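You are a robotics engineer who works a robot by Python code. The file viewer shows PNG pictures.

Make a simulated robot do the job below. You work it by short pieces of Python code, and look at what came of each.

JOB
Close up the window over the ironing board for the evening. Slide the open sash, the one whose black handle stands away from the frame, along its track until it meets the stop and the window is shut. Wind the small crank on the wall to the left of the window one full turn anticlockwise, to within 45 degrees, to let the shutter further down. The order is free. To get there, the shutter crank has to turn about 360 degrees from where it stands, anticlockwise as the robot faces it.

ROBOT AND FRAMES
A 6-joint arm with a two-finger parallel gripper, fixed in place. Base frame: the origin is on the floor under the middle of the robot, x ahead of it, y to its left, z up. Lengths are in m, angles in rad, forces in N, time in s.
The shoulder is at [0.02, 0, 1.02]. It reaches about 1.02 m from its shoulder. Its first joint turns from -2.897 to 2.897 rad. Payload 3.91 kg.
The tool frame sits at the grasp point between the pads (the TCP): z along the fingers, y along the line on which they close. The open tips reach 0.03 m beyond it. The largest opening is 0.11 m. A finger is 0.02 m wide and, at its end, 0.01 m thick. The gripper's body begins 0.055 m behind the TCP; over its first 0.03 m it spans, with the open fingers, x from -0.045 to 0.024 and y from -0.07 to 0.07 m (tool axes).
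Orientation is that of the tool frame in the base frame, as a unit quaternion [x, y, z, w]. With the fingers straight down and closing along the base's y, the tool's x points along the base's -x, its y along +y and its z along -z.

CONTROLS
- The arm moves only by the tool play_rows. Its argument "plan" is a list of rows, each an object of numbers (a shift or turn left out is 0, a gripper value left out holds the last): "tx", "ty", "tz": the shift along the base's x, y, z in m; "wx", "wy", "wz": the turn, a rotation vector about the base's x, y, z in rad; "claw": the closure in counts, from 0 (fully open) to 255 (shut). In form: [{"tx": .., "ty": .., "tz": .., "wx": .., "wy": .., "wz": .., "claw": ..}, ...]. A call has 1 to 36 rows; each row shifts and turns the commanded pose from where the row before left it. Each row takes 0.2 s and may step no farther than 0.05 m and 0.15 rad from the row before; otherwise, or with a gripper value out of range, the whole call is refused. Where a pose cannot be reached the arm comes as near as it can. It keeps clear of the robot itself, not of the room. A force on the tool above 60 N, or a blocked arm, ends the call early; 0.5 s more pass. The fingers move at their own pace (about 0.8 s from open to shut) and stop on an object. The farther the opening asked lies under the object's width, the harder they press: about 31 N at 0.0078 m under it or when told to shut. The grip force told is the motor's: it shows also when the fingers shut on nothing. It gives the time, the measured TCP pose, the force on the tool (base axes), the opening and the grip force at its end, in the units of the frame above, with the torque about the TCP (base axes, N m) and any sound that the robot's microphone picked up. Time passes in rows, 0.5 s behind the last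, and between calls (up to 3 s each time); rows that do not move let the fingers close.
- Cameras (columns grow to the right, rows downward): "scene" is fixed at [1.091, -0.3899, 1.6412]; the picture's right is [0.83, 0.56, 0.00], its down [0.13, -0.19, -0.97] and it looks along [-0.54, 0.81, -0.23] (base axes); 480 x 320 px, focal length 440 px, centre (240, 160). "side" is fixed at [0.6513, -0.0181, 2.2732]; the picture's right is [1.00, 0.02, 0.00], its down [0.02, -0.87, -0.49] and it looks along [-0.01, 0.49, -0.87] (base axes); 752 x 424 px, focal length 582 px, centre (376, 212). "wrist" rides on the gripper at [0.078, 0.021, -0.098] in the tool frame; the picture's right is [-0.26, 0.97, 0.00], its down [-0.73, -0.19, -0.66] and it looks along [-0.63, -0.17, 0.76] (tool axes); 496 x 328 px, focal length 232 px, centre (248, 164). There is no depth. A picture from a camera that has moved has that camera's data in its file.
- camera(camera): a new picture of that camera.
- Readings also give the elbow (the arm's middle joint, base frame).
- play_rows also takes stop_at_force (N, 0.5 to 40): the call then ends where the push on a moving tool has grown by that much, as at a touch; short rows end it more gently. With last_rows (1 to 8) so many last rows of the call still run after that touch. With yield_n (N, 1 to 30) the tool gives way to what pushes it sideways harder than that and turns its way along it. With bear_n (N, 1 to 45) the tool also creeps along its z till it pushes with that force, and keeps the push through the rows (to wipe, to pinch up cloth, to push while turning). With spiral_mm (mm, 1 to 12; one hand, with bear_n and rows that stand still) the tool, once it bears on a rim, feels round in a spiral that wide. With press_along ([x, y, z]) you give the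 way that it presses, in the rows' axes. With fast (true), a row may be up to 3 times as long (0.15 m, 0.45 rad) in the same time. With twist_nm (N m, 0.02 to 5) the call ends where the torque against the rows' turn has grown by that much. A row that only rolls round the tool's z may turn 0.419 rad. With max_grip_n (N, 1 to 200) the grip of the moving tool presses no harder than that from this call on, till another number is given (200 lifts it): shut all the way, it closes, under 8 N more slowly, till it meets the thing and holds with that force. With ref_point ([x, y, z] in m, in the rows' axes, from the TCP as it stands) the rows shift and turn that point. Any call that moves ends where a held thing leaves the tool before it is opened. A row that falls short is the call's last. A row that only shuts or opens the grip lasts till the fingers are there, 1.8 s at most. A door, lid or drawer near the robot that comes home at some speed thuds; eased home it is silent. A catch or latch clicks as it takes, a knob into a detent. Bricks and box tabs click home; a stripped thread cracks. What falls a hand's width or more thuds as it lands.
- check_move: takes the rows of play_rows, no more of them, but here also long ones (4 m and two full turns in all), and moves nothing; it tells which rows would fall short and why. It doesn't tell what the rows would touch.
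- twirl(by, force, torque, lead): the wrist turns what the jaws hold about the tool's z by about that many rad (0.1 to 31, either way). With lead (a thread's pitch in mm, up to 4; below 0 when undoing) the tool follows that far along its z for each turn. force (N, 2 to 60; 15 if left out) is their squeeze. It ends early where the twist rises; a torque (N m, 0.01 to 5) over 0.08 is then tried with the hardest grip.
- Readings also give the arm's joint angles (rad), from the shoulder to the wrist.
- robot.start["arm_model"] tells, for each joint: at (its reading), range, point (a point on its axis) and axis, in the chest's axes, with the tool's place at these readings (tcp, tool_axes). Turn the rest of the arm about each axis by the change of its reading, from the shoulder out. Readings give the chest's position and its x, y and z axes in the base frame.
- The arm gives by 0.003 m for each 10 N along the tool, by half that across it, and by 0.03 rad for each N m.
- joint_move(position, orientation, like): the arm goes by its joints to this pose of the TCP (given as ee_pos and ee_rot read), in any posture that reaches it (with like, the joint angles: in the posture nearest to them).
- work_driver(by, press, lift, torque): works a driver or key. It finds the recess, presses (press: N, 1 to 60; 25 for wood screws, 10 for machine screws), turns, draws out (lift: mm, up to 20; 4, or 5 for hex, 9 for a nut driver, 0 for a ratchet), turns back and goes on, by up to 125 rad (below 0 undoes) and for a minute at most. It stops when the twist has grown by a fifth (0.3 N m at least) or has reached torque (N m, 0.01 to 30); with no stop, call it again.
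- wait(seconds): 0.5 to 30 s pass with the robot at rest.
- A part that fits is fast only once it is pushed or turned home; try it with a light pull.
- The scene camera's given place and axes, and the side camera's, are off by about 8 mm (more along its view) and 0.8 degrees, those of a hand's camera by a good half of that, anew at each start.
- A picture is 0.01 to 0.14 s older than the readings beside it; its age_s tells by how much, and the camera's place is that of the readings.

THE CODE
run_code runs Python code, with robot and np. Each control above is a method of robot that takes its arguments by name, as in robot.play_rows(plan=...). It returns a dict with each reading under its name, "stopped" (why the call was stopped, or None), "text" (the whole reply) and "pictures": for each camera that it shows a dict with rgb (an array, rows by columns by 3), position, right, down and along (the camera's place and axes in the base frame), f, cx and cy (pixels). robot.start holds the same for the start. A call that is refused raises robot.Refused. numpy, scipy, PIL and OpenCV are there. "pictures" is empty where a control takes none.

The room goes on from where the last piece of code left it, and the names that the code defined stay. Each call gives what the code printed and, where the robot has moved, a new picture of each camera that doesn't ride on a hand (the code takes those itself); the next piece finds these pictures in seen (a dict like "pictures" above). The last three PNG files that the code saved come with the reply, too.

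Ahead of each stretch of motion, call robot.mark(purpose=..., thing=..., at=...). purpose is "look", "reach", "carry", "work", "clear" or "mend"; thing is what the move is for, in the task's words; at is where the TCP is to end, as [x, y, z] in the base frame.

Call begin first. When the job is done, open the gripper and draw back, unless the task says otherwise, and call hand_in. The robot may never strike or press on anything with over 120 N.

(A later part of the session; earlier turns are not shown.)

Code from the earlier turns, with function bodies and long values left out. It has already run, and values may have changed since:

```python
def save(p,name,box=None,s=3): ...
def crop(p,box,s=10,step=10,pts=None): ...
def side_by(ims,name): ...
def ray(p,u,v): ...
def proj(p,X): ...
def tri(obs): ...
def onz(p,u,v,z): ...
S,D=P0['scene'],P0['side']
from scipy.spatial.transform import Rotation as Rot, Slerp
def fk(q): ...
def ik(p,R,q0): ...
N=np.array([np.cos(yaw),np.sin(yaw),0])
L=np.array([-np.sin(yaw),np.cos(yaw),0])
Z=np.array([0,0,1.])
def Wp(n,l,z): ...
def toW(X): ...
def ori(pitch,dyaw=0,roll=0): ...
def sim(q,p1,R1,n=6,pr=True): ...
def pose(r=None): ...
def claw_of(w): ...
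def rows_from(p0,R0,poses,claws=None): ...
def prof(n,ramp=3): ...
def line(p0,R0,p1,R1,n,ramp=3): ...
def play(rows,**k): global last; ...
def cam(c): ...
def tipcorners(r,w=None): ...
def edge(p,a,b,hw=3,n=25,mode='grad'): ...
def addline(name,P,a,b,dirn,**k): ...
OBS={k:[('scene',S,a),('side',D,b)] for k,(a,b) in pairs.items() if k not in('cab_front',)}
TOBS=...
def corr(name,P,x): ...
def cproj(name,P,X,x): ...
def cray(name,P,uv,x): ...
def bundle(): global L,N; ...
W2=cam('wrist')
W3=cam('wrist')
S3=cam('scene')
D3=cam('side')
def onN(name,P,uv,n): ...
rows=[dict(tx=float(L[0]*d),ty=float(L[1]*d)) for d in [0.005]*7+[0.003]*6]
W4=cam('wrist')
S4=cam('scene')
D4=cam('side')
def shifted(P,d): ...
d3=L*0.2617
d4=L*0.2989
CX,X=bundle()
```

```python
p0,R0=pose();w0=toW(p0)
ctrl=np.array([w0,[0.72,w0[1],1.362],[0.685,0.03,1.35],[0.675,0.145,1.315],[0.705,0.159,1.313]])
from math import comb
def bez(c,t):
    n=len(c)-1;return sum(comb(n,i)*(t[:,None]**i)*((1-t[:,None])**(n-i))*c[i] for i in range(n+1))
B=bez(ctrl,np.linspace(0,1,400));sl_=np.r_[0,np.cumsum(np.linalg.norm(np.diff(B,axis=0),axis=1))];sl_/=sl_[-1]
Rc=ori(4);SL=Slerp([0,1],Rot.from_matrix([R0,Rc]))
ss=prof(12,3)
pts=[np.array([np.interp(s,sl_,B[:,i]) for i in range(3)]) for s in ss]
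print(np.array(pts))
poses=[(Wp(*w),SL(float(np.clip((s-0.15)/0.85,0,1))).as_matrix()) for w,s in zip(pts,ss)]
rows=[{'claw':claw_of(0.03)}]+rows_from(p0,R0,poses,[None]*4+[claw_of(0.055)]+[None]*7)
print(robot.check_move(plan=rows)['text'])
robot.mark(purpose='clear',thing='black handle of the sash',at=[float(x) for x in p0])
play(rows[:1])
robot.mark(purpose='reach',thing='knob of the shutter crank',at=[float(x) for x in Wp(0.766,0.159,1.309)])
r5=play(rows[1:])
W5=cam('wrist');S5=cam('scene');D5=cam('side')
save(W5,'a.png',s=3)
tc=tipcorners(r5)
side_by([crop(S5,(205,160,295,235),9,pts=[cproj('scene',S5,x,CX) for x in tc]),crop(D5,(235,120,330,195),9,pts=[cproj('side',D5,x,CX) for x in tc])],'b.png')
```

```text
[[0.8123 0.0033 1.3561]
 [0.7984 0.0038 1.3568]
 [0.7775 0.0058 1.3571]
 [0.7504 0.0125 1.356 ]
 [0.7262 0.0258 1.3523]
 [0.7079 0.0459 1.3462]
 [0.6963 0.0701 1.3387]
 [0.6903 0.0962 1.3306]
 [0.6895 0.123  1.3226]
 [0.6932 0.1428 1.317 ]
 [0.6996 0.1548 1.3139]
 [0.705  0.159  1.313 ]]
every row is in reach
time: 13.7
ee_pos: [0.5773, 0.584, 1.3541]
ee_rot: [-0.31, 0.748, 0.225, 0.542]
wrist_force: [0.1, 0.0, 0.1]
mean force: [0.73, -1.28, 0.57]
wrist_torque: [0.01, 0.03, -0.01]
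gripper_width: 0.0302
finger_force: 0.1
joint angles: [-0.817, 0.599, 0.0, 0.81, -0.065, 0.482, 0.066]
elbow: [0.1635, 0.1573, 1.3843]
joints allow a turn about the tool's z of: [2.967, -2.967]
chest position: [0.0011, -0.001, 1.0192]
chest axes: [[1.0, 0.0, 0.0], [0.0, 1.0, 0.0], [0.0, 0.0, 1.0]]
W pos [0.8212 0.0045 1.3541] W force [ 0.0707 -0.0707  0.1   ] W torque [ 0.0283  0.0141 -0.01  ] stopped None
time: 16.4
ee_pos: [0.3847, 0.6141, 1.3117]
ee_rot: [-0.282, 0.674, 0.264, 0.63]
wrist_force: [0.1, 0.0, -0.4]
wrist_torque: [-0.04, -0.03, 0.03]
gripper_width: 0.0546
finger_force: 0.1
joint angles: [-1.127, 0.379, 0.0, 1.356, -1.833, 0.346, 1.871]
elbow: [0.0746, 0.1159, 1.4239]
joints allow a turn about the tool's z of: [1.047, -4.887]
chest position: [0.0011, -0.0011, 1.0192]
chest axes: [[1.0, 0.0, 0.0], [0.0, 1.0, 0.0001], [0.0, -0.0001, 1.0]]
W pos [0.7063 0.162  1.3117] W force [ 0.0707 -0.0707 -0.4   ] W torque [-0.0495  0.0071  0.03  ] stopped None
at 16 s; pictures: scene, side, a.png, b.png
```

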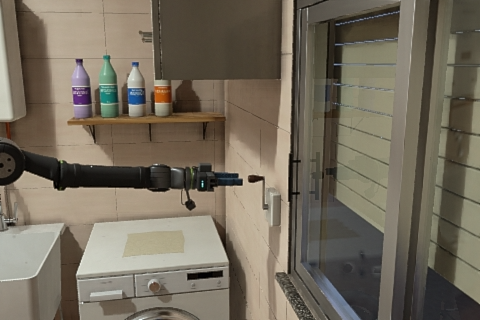

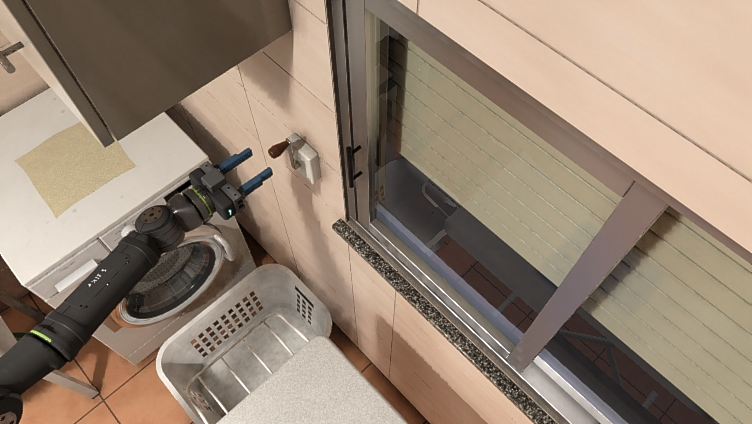

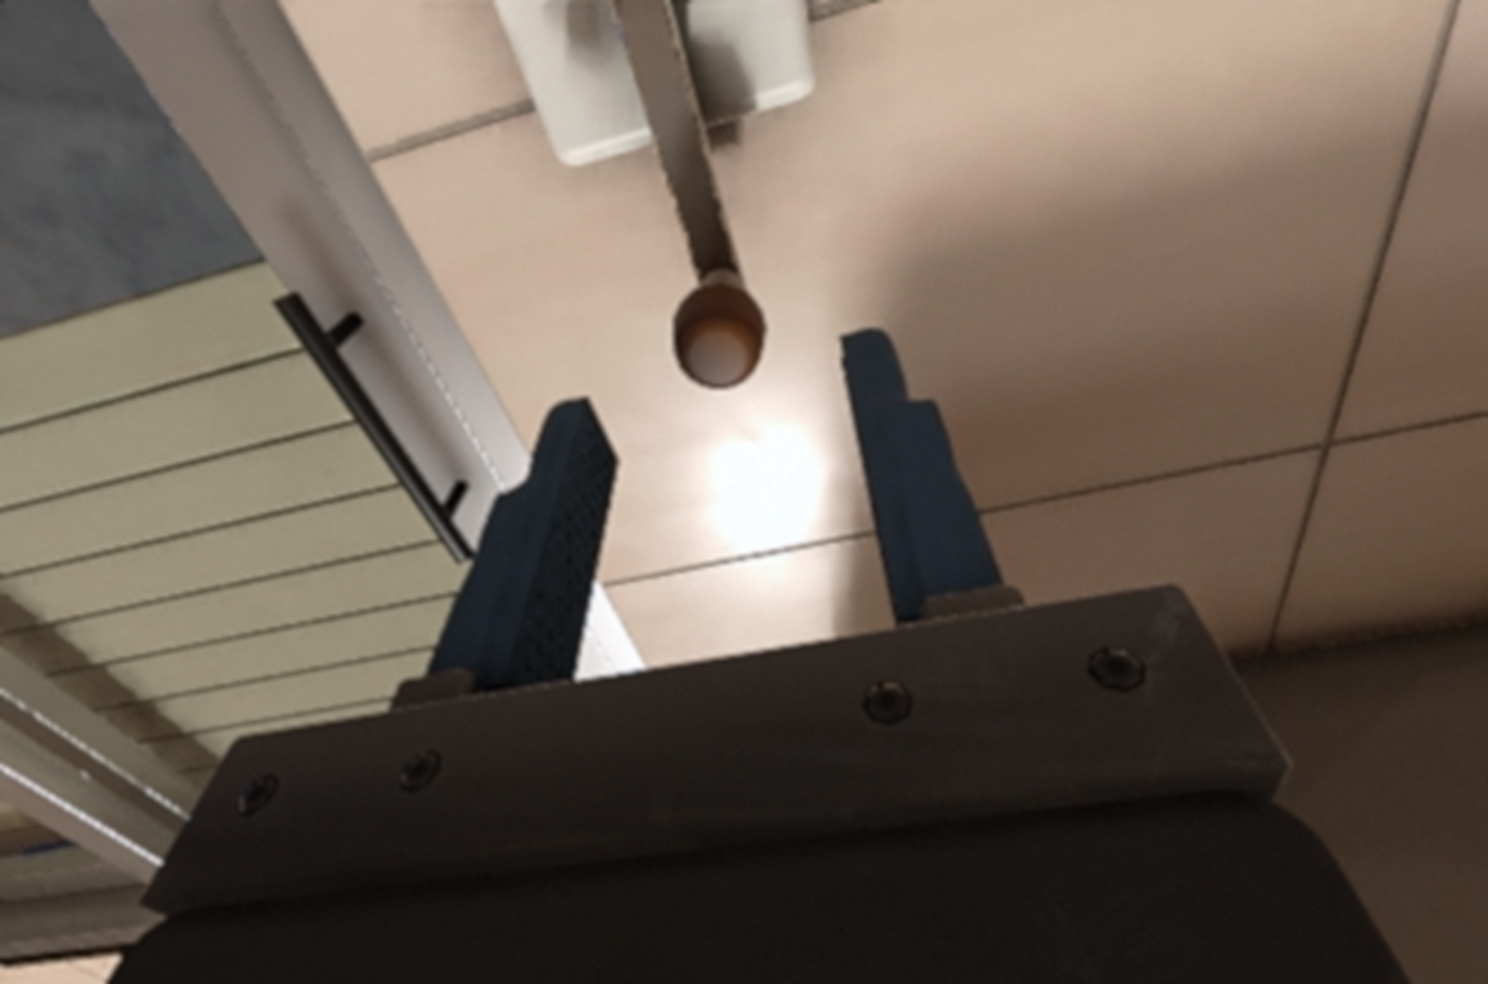

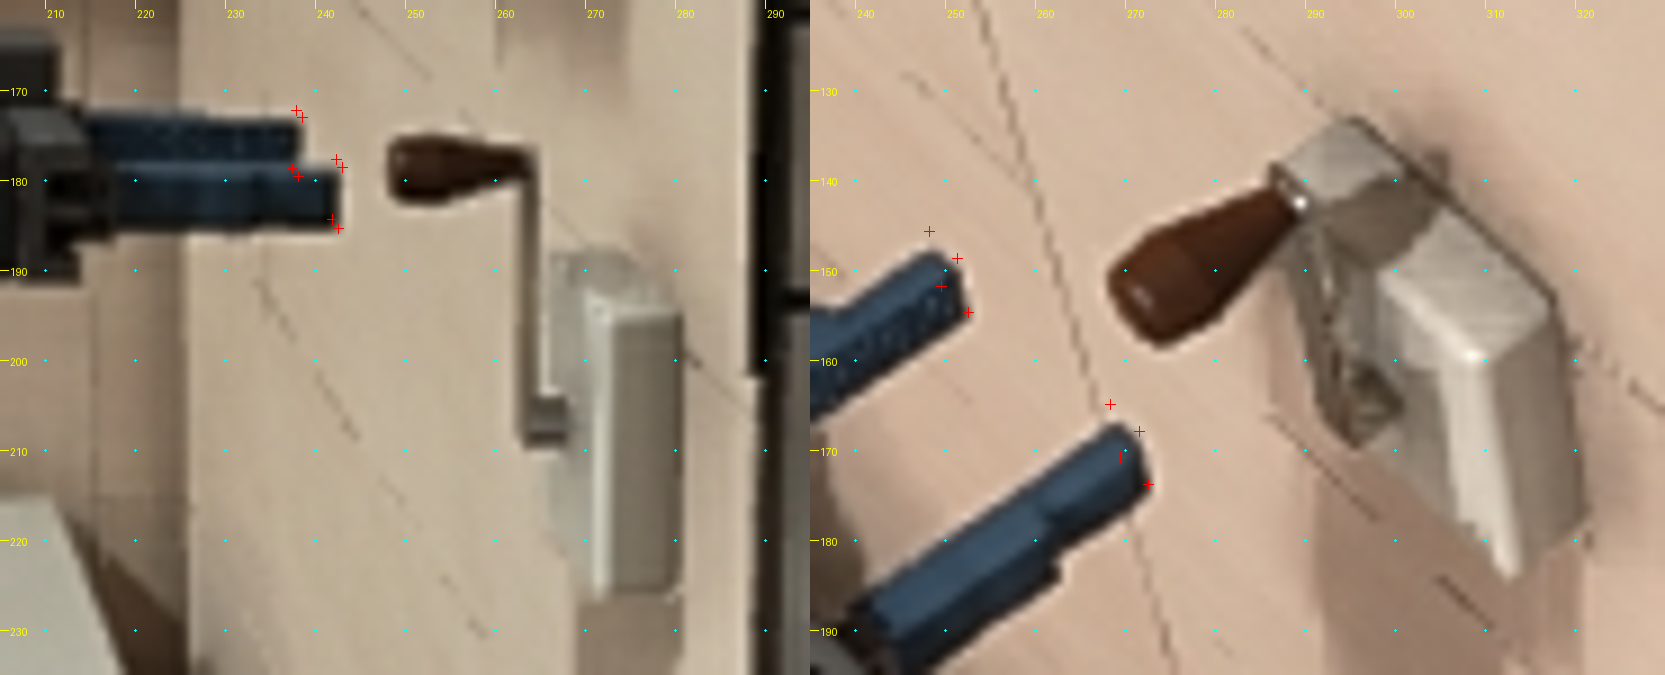

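```python
OBS['knob_end'].append(('wrist',W5,(239.7,117.7)))
OBS['h_bot'].append(('wrist',shifted(W5,d4),(95.5,99)))
OBS['post_bot'].append(('wrist',shifted(W5,d4),(118.5,106.5)))
OBS['post_top'].append(('wrist',shifted(W5,d4),(154,162.5)))
TOBS+=[('scene',S5,r5,-1,-1,0.007,(242.8,179),0.6),('scene',S5,r5,1,-1,0.007,(242.5,185.3),0.6),('scene',S5,r5,-1,1,0,(238.4,173.6),0.6),
('side',D5,r5,-1,1,0,(251.3,149.8),0.6),('side',D5,r5,1,1,0,(252.6,155),0.6),('side',D5,r5,-1,-1,0,(268.8,166.6),0.6)]
addline('wrist',W5,(330,170),(490,138.5),'L',mode='dark')
addline('wrist',W5,(484,5),(426,210),'Z',mode='dark')
CX,X=bundle()
for uv in [(204.5,2),(223,2),(232,88),(245.5,85)]: print(uv,onN('wrist',W5,uv,0.803))
for uv in [(187,55),(272,30)]: print(uv,onN('wrist',W5,uv,0.824))
print(onN('wrist',W5,(239.7,117.7),0.762))
# overlay of a model
def ring(n,l,z,r): return [Wp(n,l+r*np.cos(a),z+r*np.sin(a)) for a in np.linspace(0,2*np.pi,13)[:-1]]
k=toW(X['knob_end'])
M=ring(k[0],k[1],k[2],0.009)+ring(k[0]+0.012,k[1],k[2],0.0115)+ring(0.823,k[1],k[2]-0.09,0.009)
crop(W5,(160,0,290,140),7,pts=[cproj('wrist',W5,x,CX) for x in M]).save('a.png')
side_by([crop(S,(235,160,295,235),12,pts=[cproj('scene',S,x,CX) for x in M]),crop(D,(260,120,330,195),12,pts=[cproj('side',D,x,CX) for x in M])],'b.png')
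```

```text
wrist L [-0.   0.   0.1 -0.   0.   0.1  0.   0.1  0. ]
wrist Z [ 0.1 -0.1 -0.  -0.   0.   0.   0.1  0.1 -0.2]
cost 38.23738268991466 601
[[ 0.0024 -0.     -0.014   0.0097 -0.0006  0.0028 -0.0123]
 [ 0.003   0.0037 -0.0091 -0.003  -0.0006  0.0002 -0.0026]
 [ 0.0037 -0.0027 -0.0059 -0.0046  0.0007  0.0048 -0.0012]]
yaw 44.961987978364874 0.1294939236480637 [0.0091 0.0292]
knob_end [0.4257 0.6504 1.3102] [0.7608 0.1594 1.3102] [0.0014 0.0013 0.001 ]
knob_root [0.4547 0.679  1.31  ] [0.8015 0.1591 1.31  ] [0.0017 0.0027 0.0025]
hub_arm [0.4569 0.6845 1.2192] [0.807  0.1615 1.2192] [0.0017 0.0028 0.0027]
box_tr_front [0.4974 0.6663 1.2683] [0.8228 0.12   1.2683] [0.0016 0.0026 0.0025]
box_tr_wall [0.514  0.6846 1.2684] [0.8475 0.1212 1.2684] [0.0016 0.0027 0.0025]
box_br_front [0.497  0.6676 1.1723] [0.8235 0.1212 1.1723] [0.0017 0.0029 0.0028]
box_tl_wall [0.4614 0.7378 1.2678] [0.8478 0.196  1.2678] [0.0017 0.003  0.0027]
h_top [0.801  0.3825 1.4138] [ 0.837  -0.2954  1.4138] [0.001  0.001  0.0009]
h_bot [0.801  0.3824 1.2853] [ 0.837  -0.2954  1.2853] [0.001  0.001  0.0007]
post_top [0.8204 0.4019 1.393 ] [ 0.8645 -0.2953  1.393 ] [0.001  0.0011 0.0008]
post_bot [0.8202 0.4023 1.306 ] [ 0.8646 -0.2949  1.306 ] [0.0012 0.0013 0.0009]
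sill_fl [0.5323 0.631  1.047 ] [0.8225 0.0704 1.047 ] [0.0017 0.003  0.0032]
sill_wl [0.5516 0.6503 1.0474] [0.8498 0.0704 1.0474] [0.0017 0.0031 0.0032]
rev [0.6435 0.6827 1.0719] [0.9377 0.0284 1.0719] [0.0017 0.0032 0.0031]
frame_bl [0.5684 0.6382 1.0508] [0.8532 0.0499 1.0508] [0.0017 0.0031 0.0032]
cab_corner [0.4998 0.6961 1.5981] [0.8455 0.1394 1.5981] [0.0015 0.0028 0.002 ]
(204.5, 2) [0.803  0.1531 1.2363]
(223, 2) [0.803  0.1659 1.2397]
(232, 88) [0.803  0.1535 1.3006]
(245.5, 85) [0.803  0.1657 1.3011]
(187, 55) [0.824  0.1202 1.2686]
(272, 30) [0.824  0.1973 1.2691]
[0.762  0.159  1.3108]
at 16 s; pictures: a.png, b.png
```

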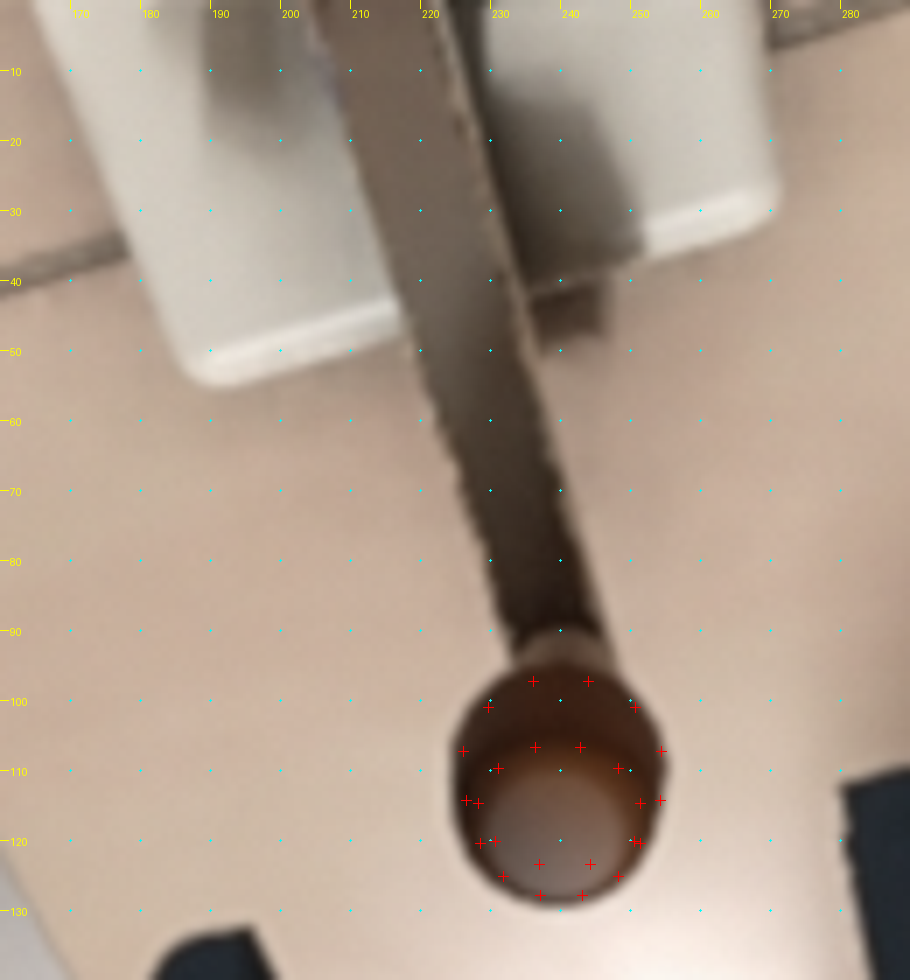

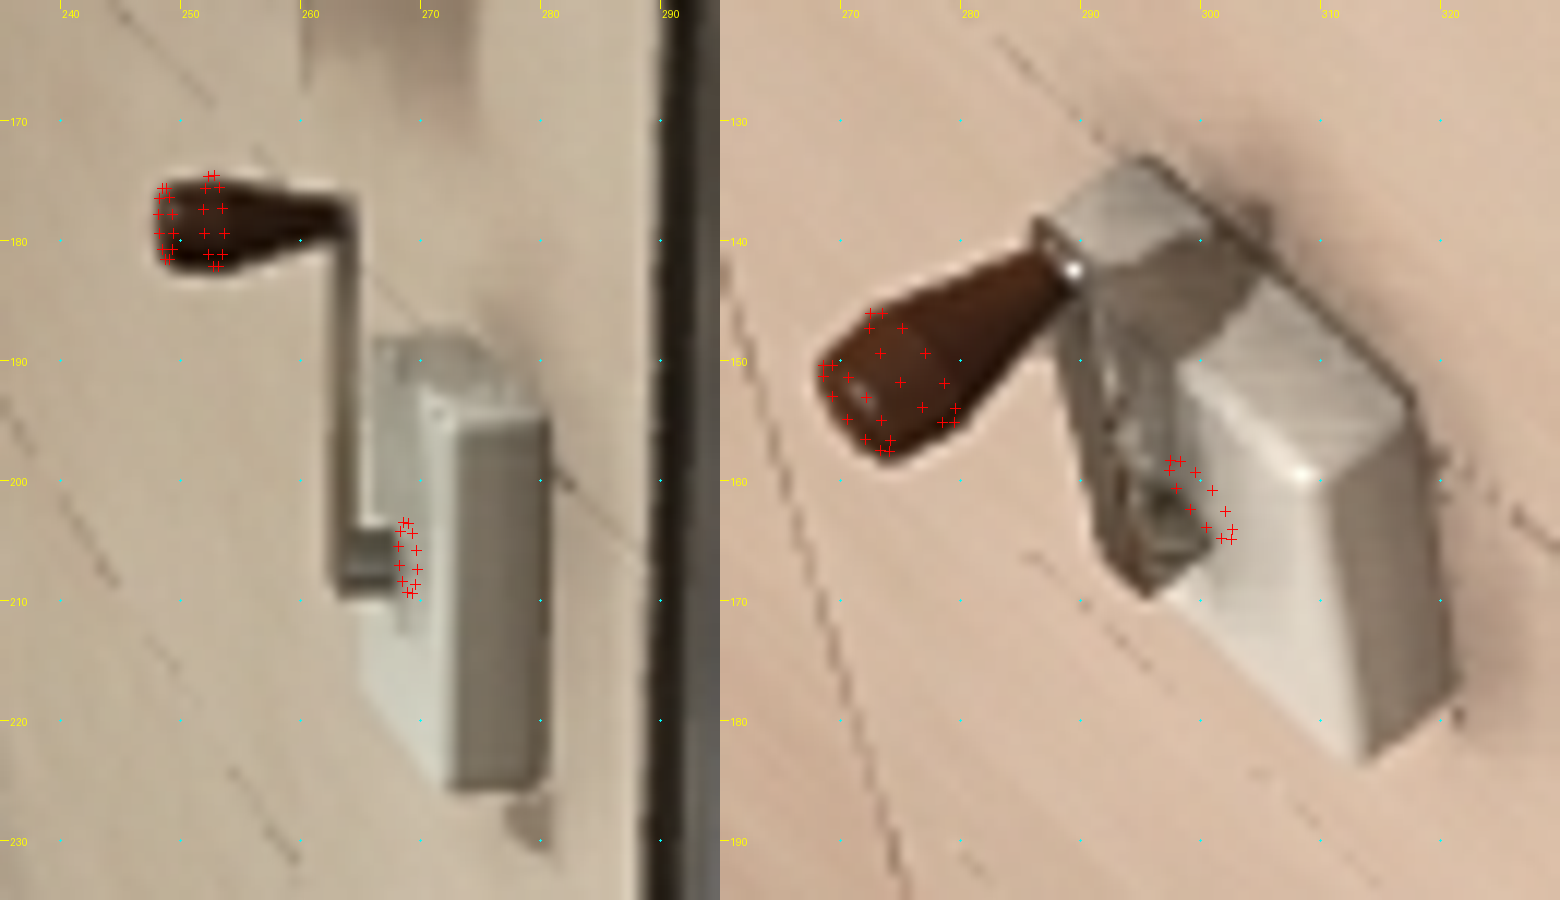

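```python
p0,R0=pose()
pk=Wp(0.766,0.1594,1.3105);Rk=ori(3)
rows=rows_from(p0,R0,line(p0,R0,pk,Rk,5,2))+[{'claw':255}]
RAD=0.090
def circ(c,a,r=RAD): return c+L*r*np.sin(a)+Z*r*np.cos(a)
test=rows_from(pk,Rk,[(circ(pk-Z*RAD,a),Rk) for a in np.linspace(0,2*np.pi,25)[1:]])
print(robot.check_move(plan=rows+test)['text'])
robot.mark(purpose='reach',thing='knob of the shutter crank',at=[float(x) for x in pk])
r6=play(rows)
W6=cam('wrist');S6=cam('scene');D6=cam('side')
crop(W6,(140,20,360,220),5).save('a.png')
side_by([crop(S6,(205,160,295,245),9),crop(D6,(235,120,330,205),9)],'b.png')
```

```text
every row is in reach
time: 18.9
ee_pos: [0.4279, 0.6548, 1.312]
ee_rot: [-0.276, 0.67, 0.265, 0.637]
wrist_force: [-1.2, 3.0, 0.5]
wrist_torque: [-0.04, -0.04, -0.01]
gripper_width: 0.0251
finger_force: 30.7
joint angles: [-1.091, 0.515, 0.0, 1.178, -1.789, 0.311, 1.819]
elbow: [0.1042, 0.1599, 1.4007]
joints allow a turn about the tool's z of: [1.222, -4.712]
chest position: [0.001, -0.0009, 1.0192]
chest axes: [[1.0, 0.0, 0.0001], [0.0, 1.0, -0.0001], [-0.0001, 0.0001, 1.0]]
W pos [0.7655 0.161  1.312 ] W force [1.2708 2.9707 0.5   ] W torque [-0.0566 -0.     -0.01  ] stopped None
at 19 s; pictures: scene, side, a.png, b.png
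```

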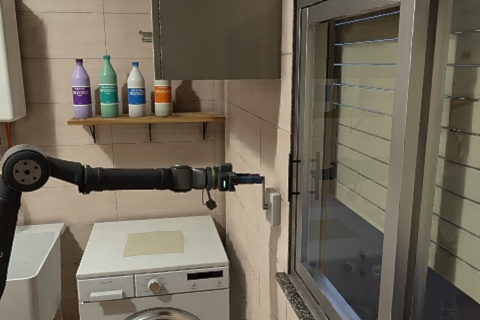

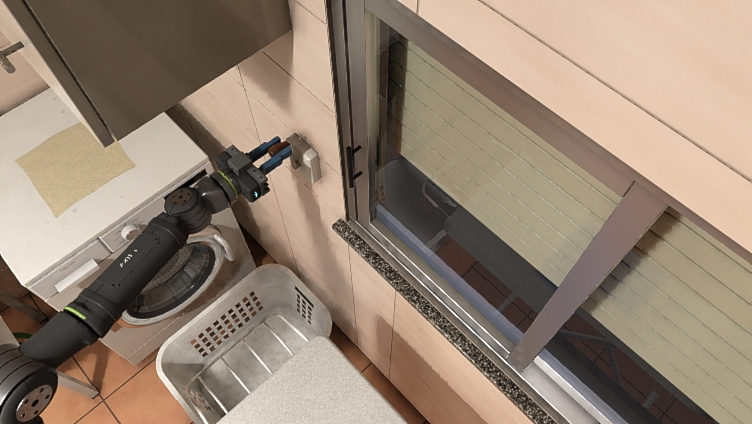

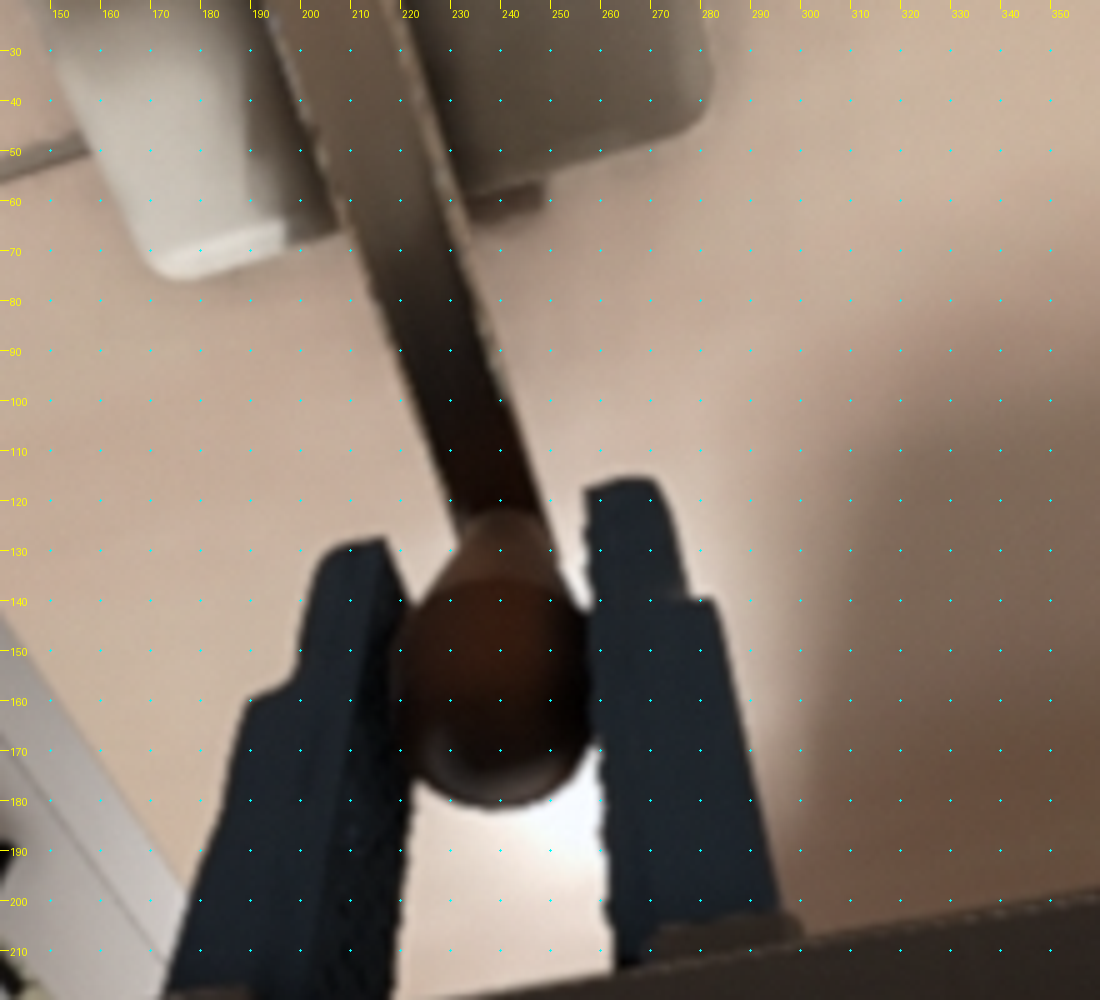

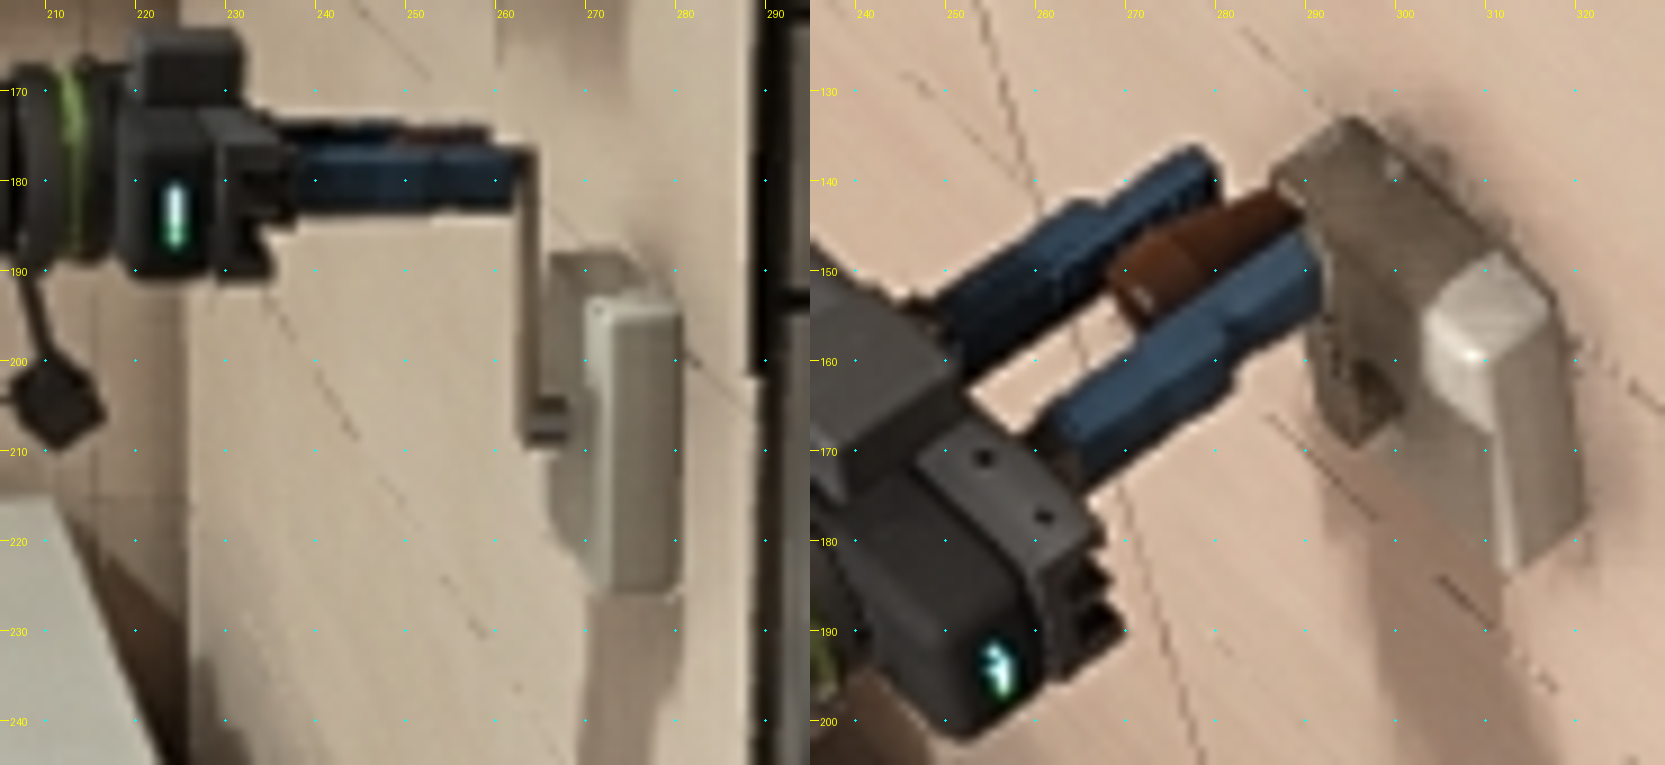

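```python
C=pk-Z*RAD
def arc(a0,a1,n,ramp=2,r=RAD):
    return rows_from(circ(C,np.radians(a0),r),Rk,[(circ(C,np.radians(a0+(a1-a0)*s),r),Rk) for s in prof(n,ramp)])
robot.mark(purpose='work',thing='shutter crank: one full turn anticlockwise',at=[float(x) for x in pk])
r7=play(arc(0,60,8,1))
W7=cam('wrist');S7=cam('scene');D7=cam('side')
side_by([crop(W6,(170,60,330,220),5),crop(W7,(170,60,330,220),5)],'a.png')
side_by([crop(S7,(205,160,295,245),9),crop(D7,(225,110,330,205),8)],'b.png')
```

```text
time: 20.9
ee_pos: [0.3756, 0.7061, 1.2671]
ee_rot: [-0.277, 0.669, 0.26, 0.639]
wrist_force: [5.8, -1.1, 4.2]
wrist_torque: [-0.2, -0.29, -0.08]
gripper_width: 0.0251
finger_force: 31.0
joint angles: [-1.213, 0.606, 0.0, 1.157, -1.862, 0.452, 1.908]
elbow: [0.0964, 0.2002, 1.3846]
joints allow a turn about the tool's z of: [1.047, -4.887]
chest position: [0.0012, -0.0011, 1.0192]
chest axes: [[1.0, 0.0, -0.0001], [0.0, 1.0, 0.0001], [0.0001, -0.0001, 1.0]]
W pos [0.7647 0.2342 1.2671] W force [ 3.3266 -4.8768  4.2   ] W torque [-0.3464 -0.0639 -0.08  ] stopped None
at 21 s; pictures: scene, side, a.png, b.png
```

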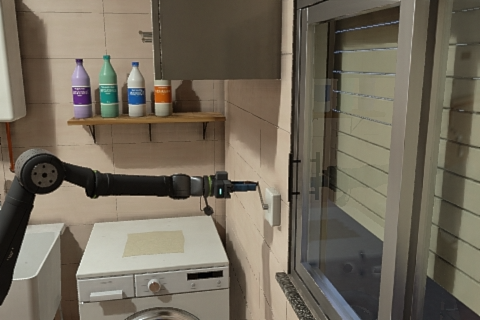

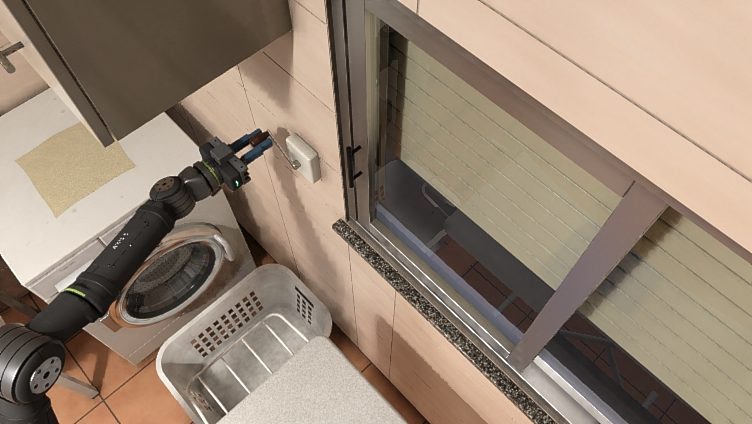

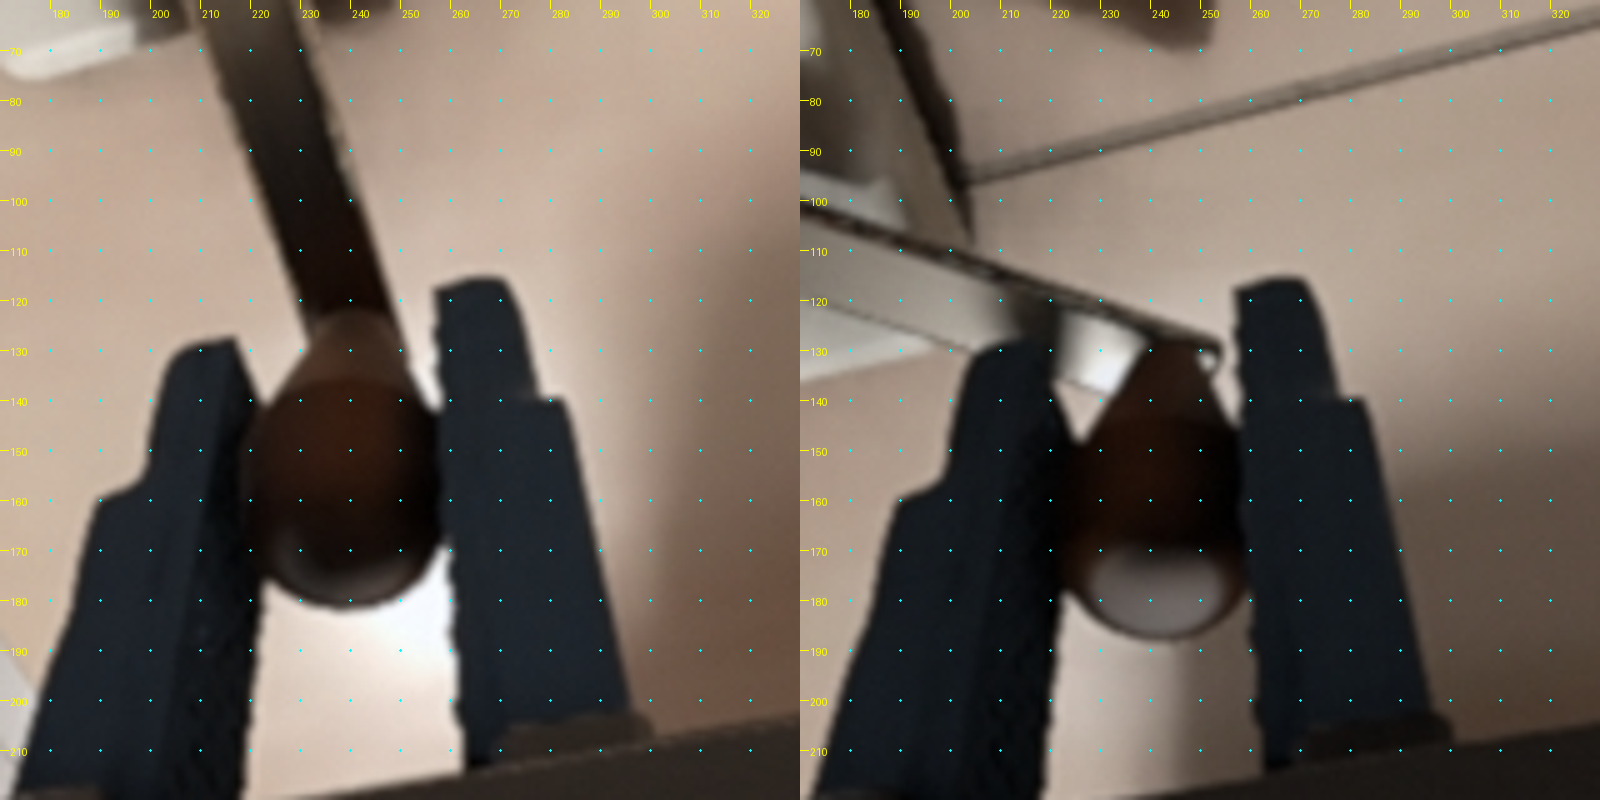

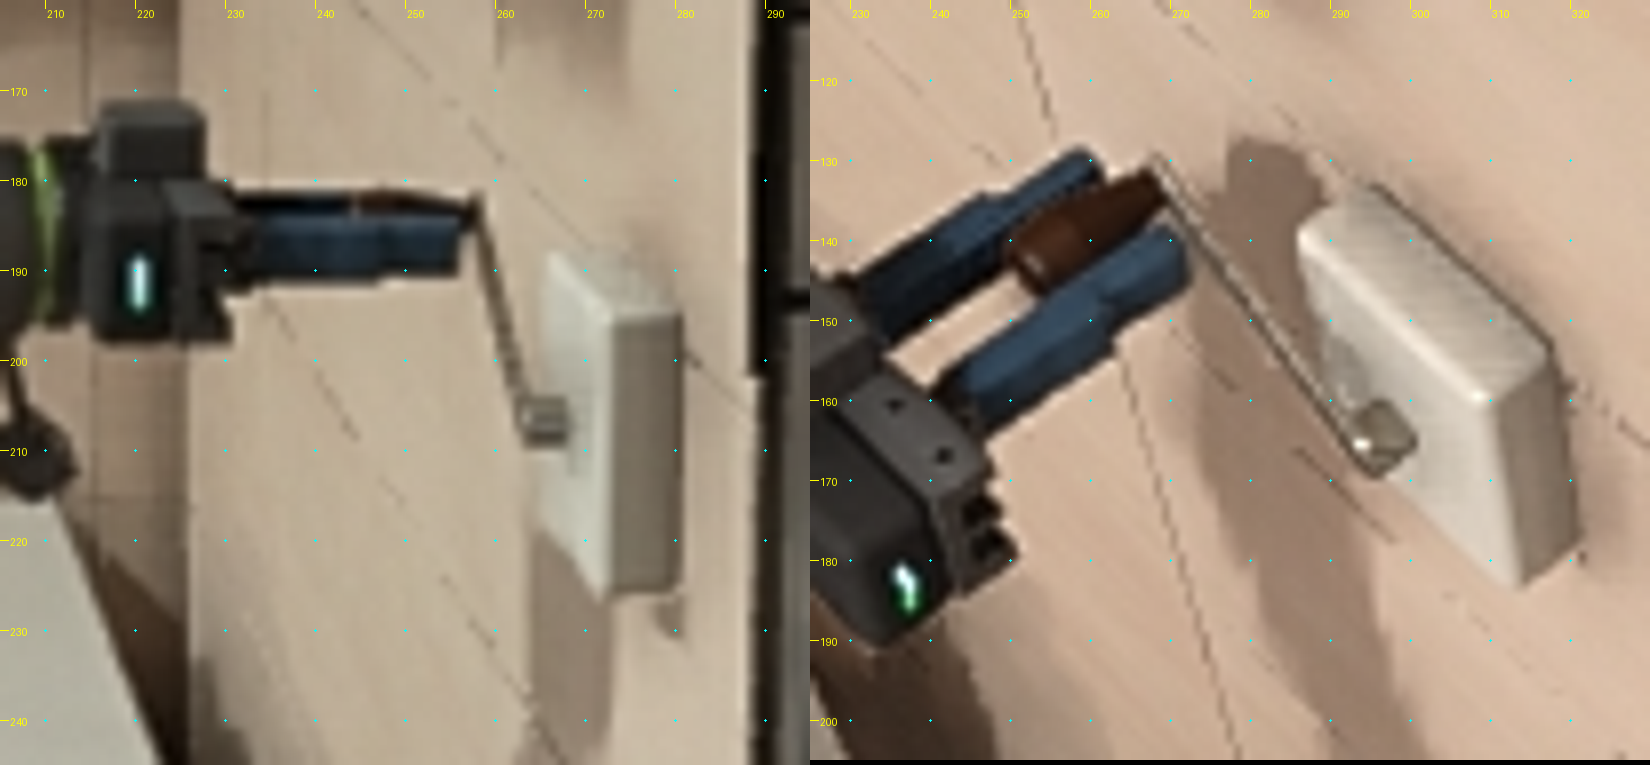

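```python
for Wk,rk,uv in [(W6,r6,(239,181.5)),(W7,r7,(241.5,187.8))]:
    top=onN('wrist',Wk,uv,0.7615);p,R=pose(rk)
    kc=Wp(0.773,top[1],top[2]-0.0098)
    print('knob',toW(kc),'in tool',R.T@(kc-p),'angle',np.degrees(np.arctan2(top[1]-0.1594,kc[2]-1.2195)),'r',np.hypot(top[1]-0.1594,kc[2]-1.2195))
HUB=Wp(0.7735,0.1594,1.220)
pc=Wp(0.766,0.2368,1.2660)
a0=58.;a1=360.;ROLL=291.
def cpose(s):
    a=np.radians(a0+(a1-a0)*s)
    pitch=3-7*np.clip((s-0.55)/0.45,0,1)
    R=ori(pitch,0,-ROLL*s)
    return circ(HUB,a,0.090)-R@np.array([-0.0025,0,0.0075]),R
print(toW(cpose(0)[0]))
q=np.array(r7['joint angles'])
for i,s in enumerate(np.linspace(0,1,41)):
    q,e=ik(*cpose(s),q)
    if i%4==0:print(round(a0+(a1-a0)*s),q.round(2),round(e,4))
sA=prof(19,1)*0.5;sB=0.5+prof(20,2)*0.5
rowsA=rows_from(pc,Rk,[cpose(s) for s in sA]);rowsB=rows_from(*cpose(0.5),[cpose(s) for s in sB])
print(max(np.linalg.norm([r['wx'],r['wy'],r['wz']]) for r in rowsA+rowsB))
print(robot.check_move(plan=rows_from(pc,Rk,[cpose(s) for s in np.linspace(0,1,37)[1:]]))['text'])
```

```text
knob [0.773  0.1561 1.3128] in tool [-0.0012 -0.0048  0.0075] angle -1.998230823150341 r 0.09335760234398802
knob [0.773  0.23   1.2723] in tool [-0.0055 -0.0041  0.008 ] angle 53.238898230671204 r 0.08818173704326362
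[0.7659 0.2357 1.2656]
58 [-1.21  0.61  0.    1.16 -1.86  0.45  1.91] 0.0
88 [-1.23  0.65  0.    1.2  -2.01  0.5   1.57] 0.0
118 [-1.21  0.68  0.    1.27 -2.18  0.53  1.26] 0.0
149 [-1.16  0.69  0.    1.35 -2.36  0.55  0.94] 0.0
179 [-1.09  0.68  0.    1.41 -2.52  0.55  0.58] 0.0
209 [-1.02  0.64  0.    1.44 -2.65  0.5   0.18] 0.0
239 [-0.96  0.59  0.    1.43 -2.73  0.44 -0.28] 0.0
269 [-0.94  0.54  0.    1.4  -2.72  0.39 -0.8 ] 0.0
300 [-0.96  0.51  0.    1.34 -2.59  0.34 -1.45] 0.0
330 [-1.02  0.51  0.    1.27 -2.38  0.34 -2.17] 0.0
360 [-1.1   0.53  0.    1.22 -2.24  0.4  -2.82] 0.0
0.14128187207223872
every row is in reach
at 21 s; pictures: scene, side
```

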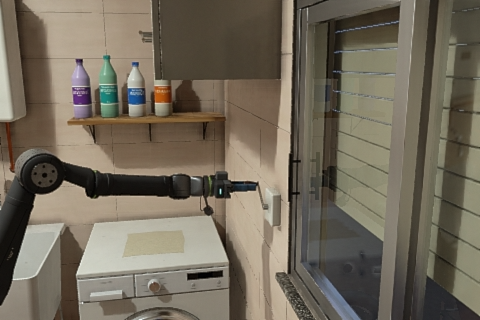

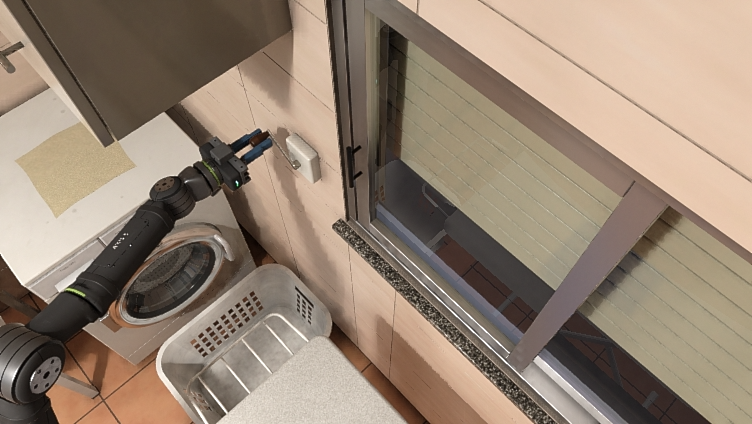

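```python
def overlay(Wk,rk,xk,zk=0.0075):
    p,R=pose(rk);k=toW(p+R@[xk,0,zk])
    M=ring(0.7615,k[1],k[2],0.0098)+ring(0.7735,k[1],k[2],0.0125)+[p+R@[sx*0.0091,-0.0125,z] for sx in(-1,1) for z in (0.029,0.0075,-0.01)]
    print(k,np.degrees(np.arctan2(k[1]-0.1594,k[2]-1.22)),np.hypot(k[1]-0.1594,k[2]-1.22))
    Q=dict(Wk);Q['rgb']=(255*(Wk['rgb']/255.)**0.5).astype(np.uint8)
    return crop(Q,(195,110,285,205),9,pts=[cproj('wrist',Wk,x,CX) for x in M])
side_by([overlay(W6,r6,0.001),overlay(W7,r7,-0.0033)],'a.png')
```

```text
[0.7729 0.161  1.3106] 0.9834279884007487 0.09064683933929384
[0.7724 0.2342 1.27  ] 56.21540148397224 0.08997641716281596
at 21 s; pictures: a.png
```

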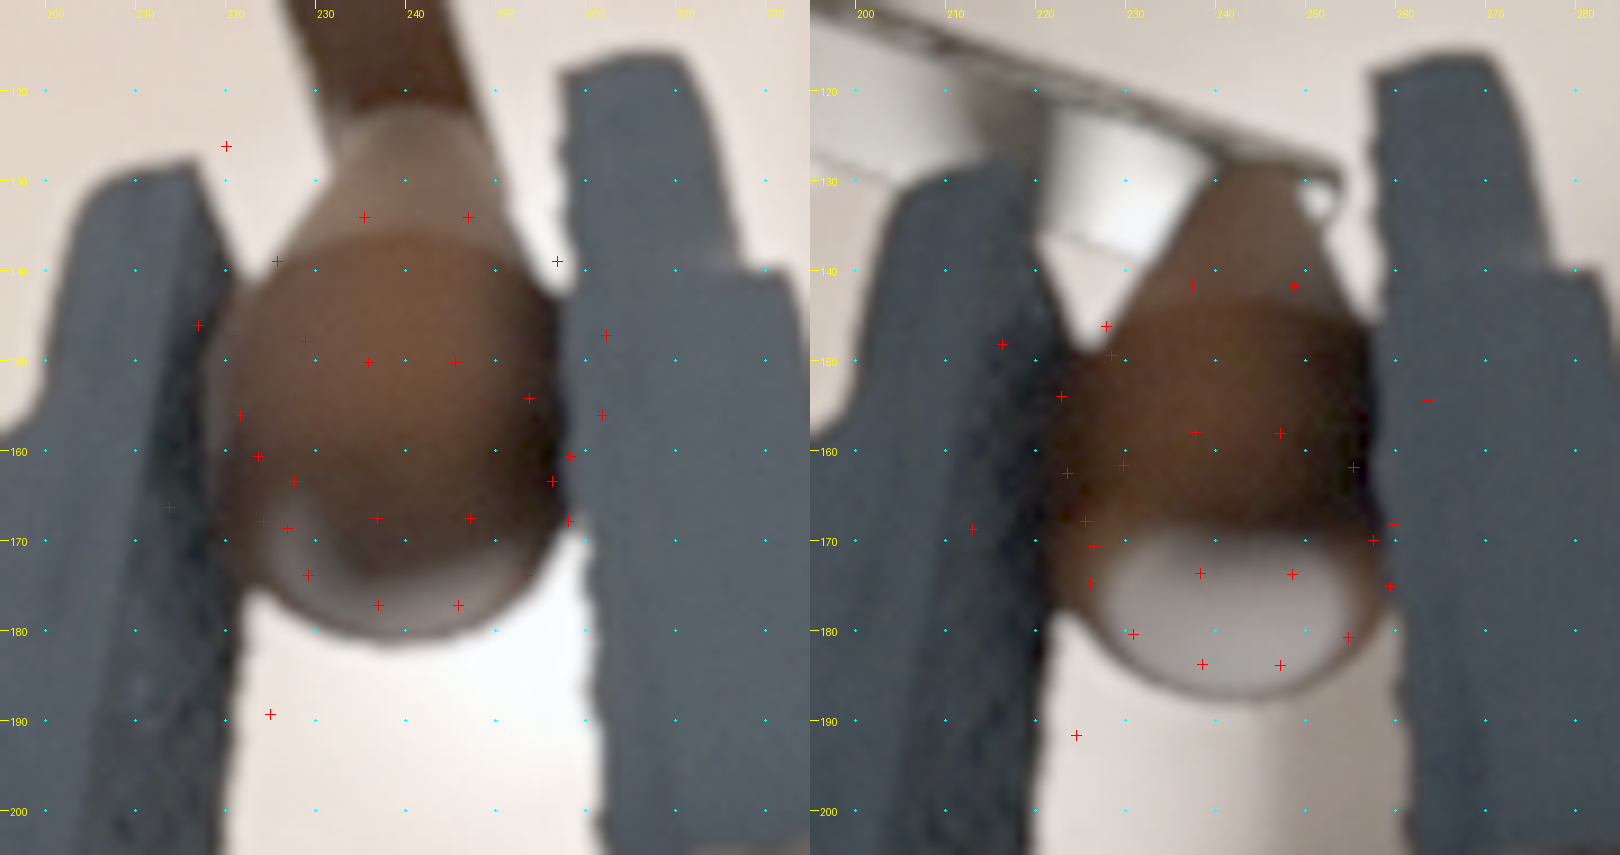

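```python
a0=57.5;a1=356.;ROLL=295.
def cpose(s):
    a=np.radians(a0+(a1-a0)*s)
    pitch=3-7*np.clip((s-0.55)/0.45,0,1)
    roll=np.interp(s,[0,0.5,1],[0,(a1-a0)/2+0.5,ROLL])
    R=ori(pitch,0,-roll)
    return circ(HUB,a,0.090)-R@np.array([-0.0035,0,0.0075]),R
print(toW(cpose(0)[0]))
rowsA=rows_from(pc,Rk,[cpose(s) for s in sA])
print(max(np.linalg.norm([r['wx'],r['wy'],r['wz']]) for r in rowsA))
robot.mark(purpose='work',thing='shutter crank: one full turn anticlockwise',at=[float(x) for x in cpose(1)[0]])
r8=play(rowsA)
print('aim',toW(cpose(0.5)[0]),np.degrees(Rot.from_matrix(cpose(0.5)[1].T@pose()[1]).as_rotvec()))
W8=cam('wrist');S8=cam('scene');D8=cam('side')
side_by([overlay(W7,r7,-0.0033),overlay(W8,r8,-0.0033)],'a.png')
side_by([crop(S8,(205,170,295,260),9),crop(D8,(245,125,340,220),8)],'b.png')
```

```text
[0.7658 0.2353 1.2653]
0.14520169749230635
time: 25.1
ee_pos: [0.4588, 0.626, 1.1444]
ee_rot: [0.72, 0.09, 0.547, -0.417]
wrist_force: [-2.1, 5.1, 4.9]
wrist_torque: [-0.14, 0.11, -0.31]
gripper_width: 0.0251
finger_force: 30.6
joint angles: [-1.025, 0.642, 0.0, 1.431, -2.613, 0.508, 0.068]
elbow: [0.1402, 0.1927, 1.3752]
joints allow a turn about the tool's z of: [2.793, -2.967]
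chest position: [0.001, -0.0009, 1.0192]
chest axes: [[1.0, 0.0, 0.0002], [0.0, 1.0, -0.0001], [-0.0002, 0.0001, 1.0]]
W pos [0.767  0.1187 1.1444] W force [2.1179 5.0926 4.9   ] W torque [-0.0213  0.1768 -0.31  ] stopped None
aim [0.7662 0.1171 1.143 ] [-0.4777  0.2061 -0.0279]
[0.7724 0.2342 1.27  ] 56.21540148397224 0.08997641716281596
[0.7743 0.1203 1.1412] -153.64166665983382 0.08799753846960753
at 25 s; pictures: scene, side, a.png, b.png
```

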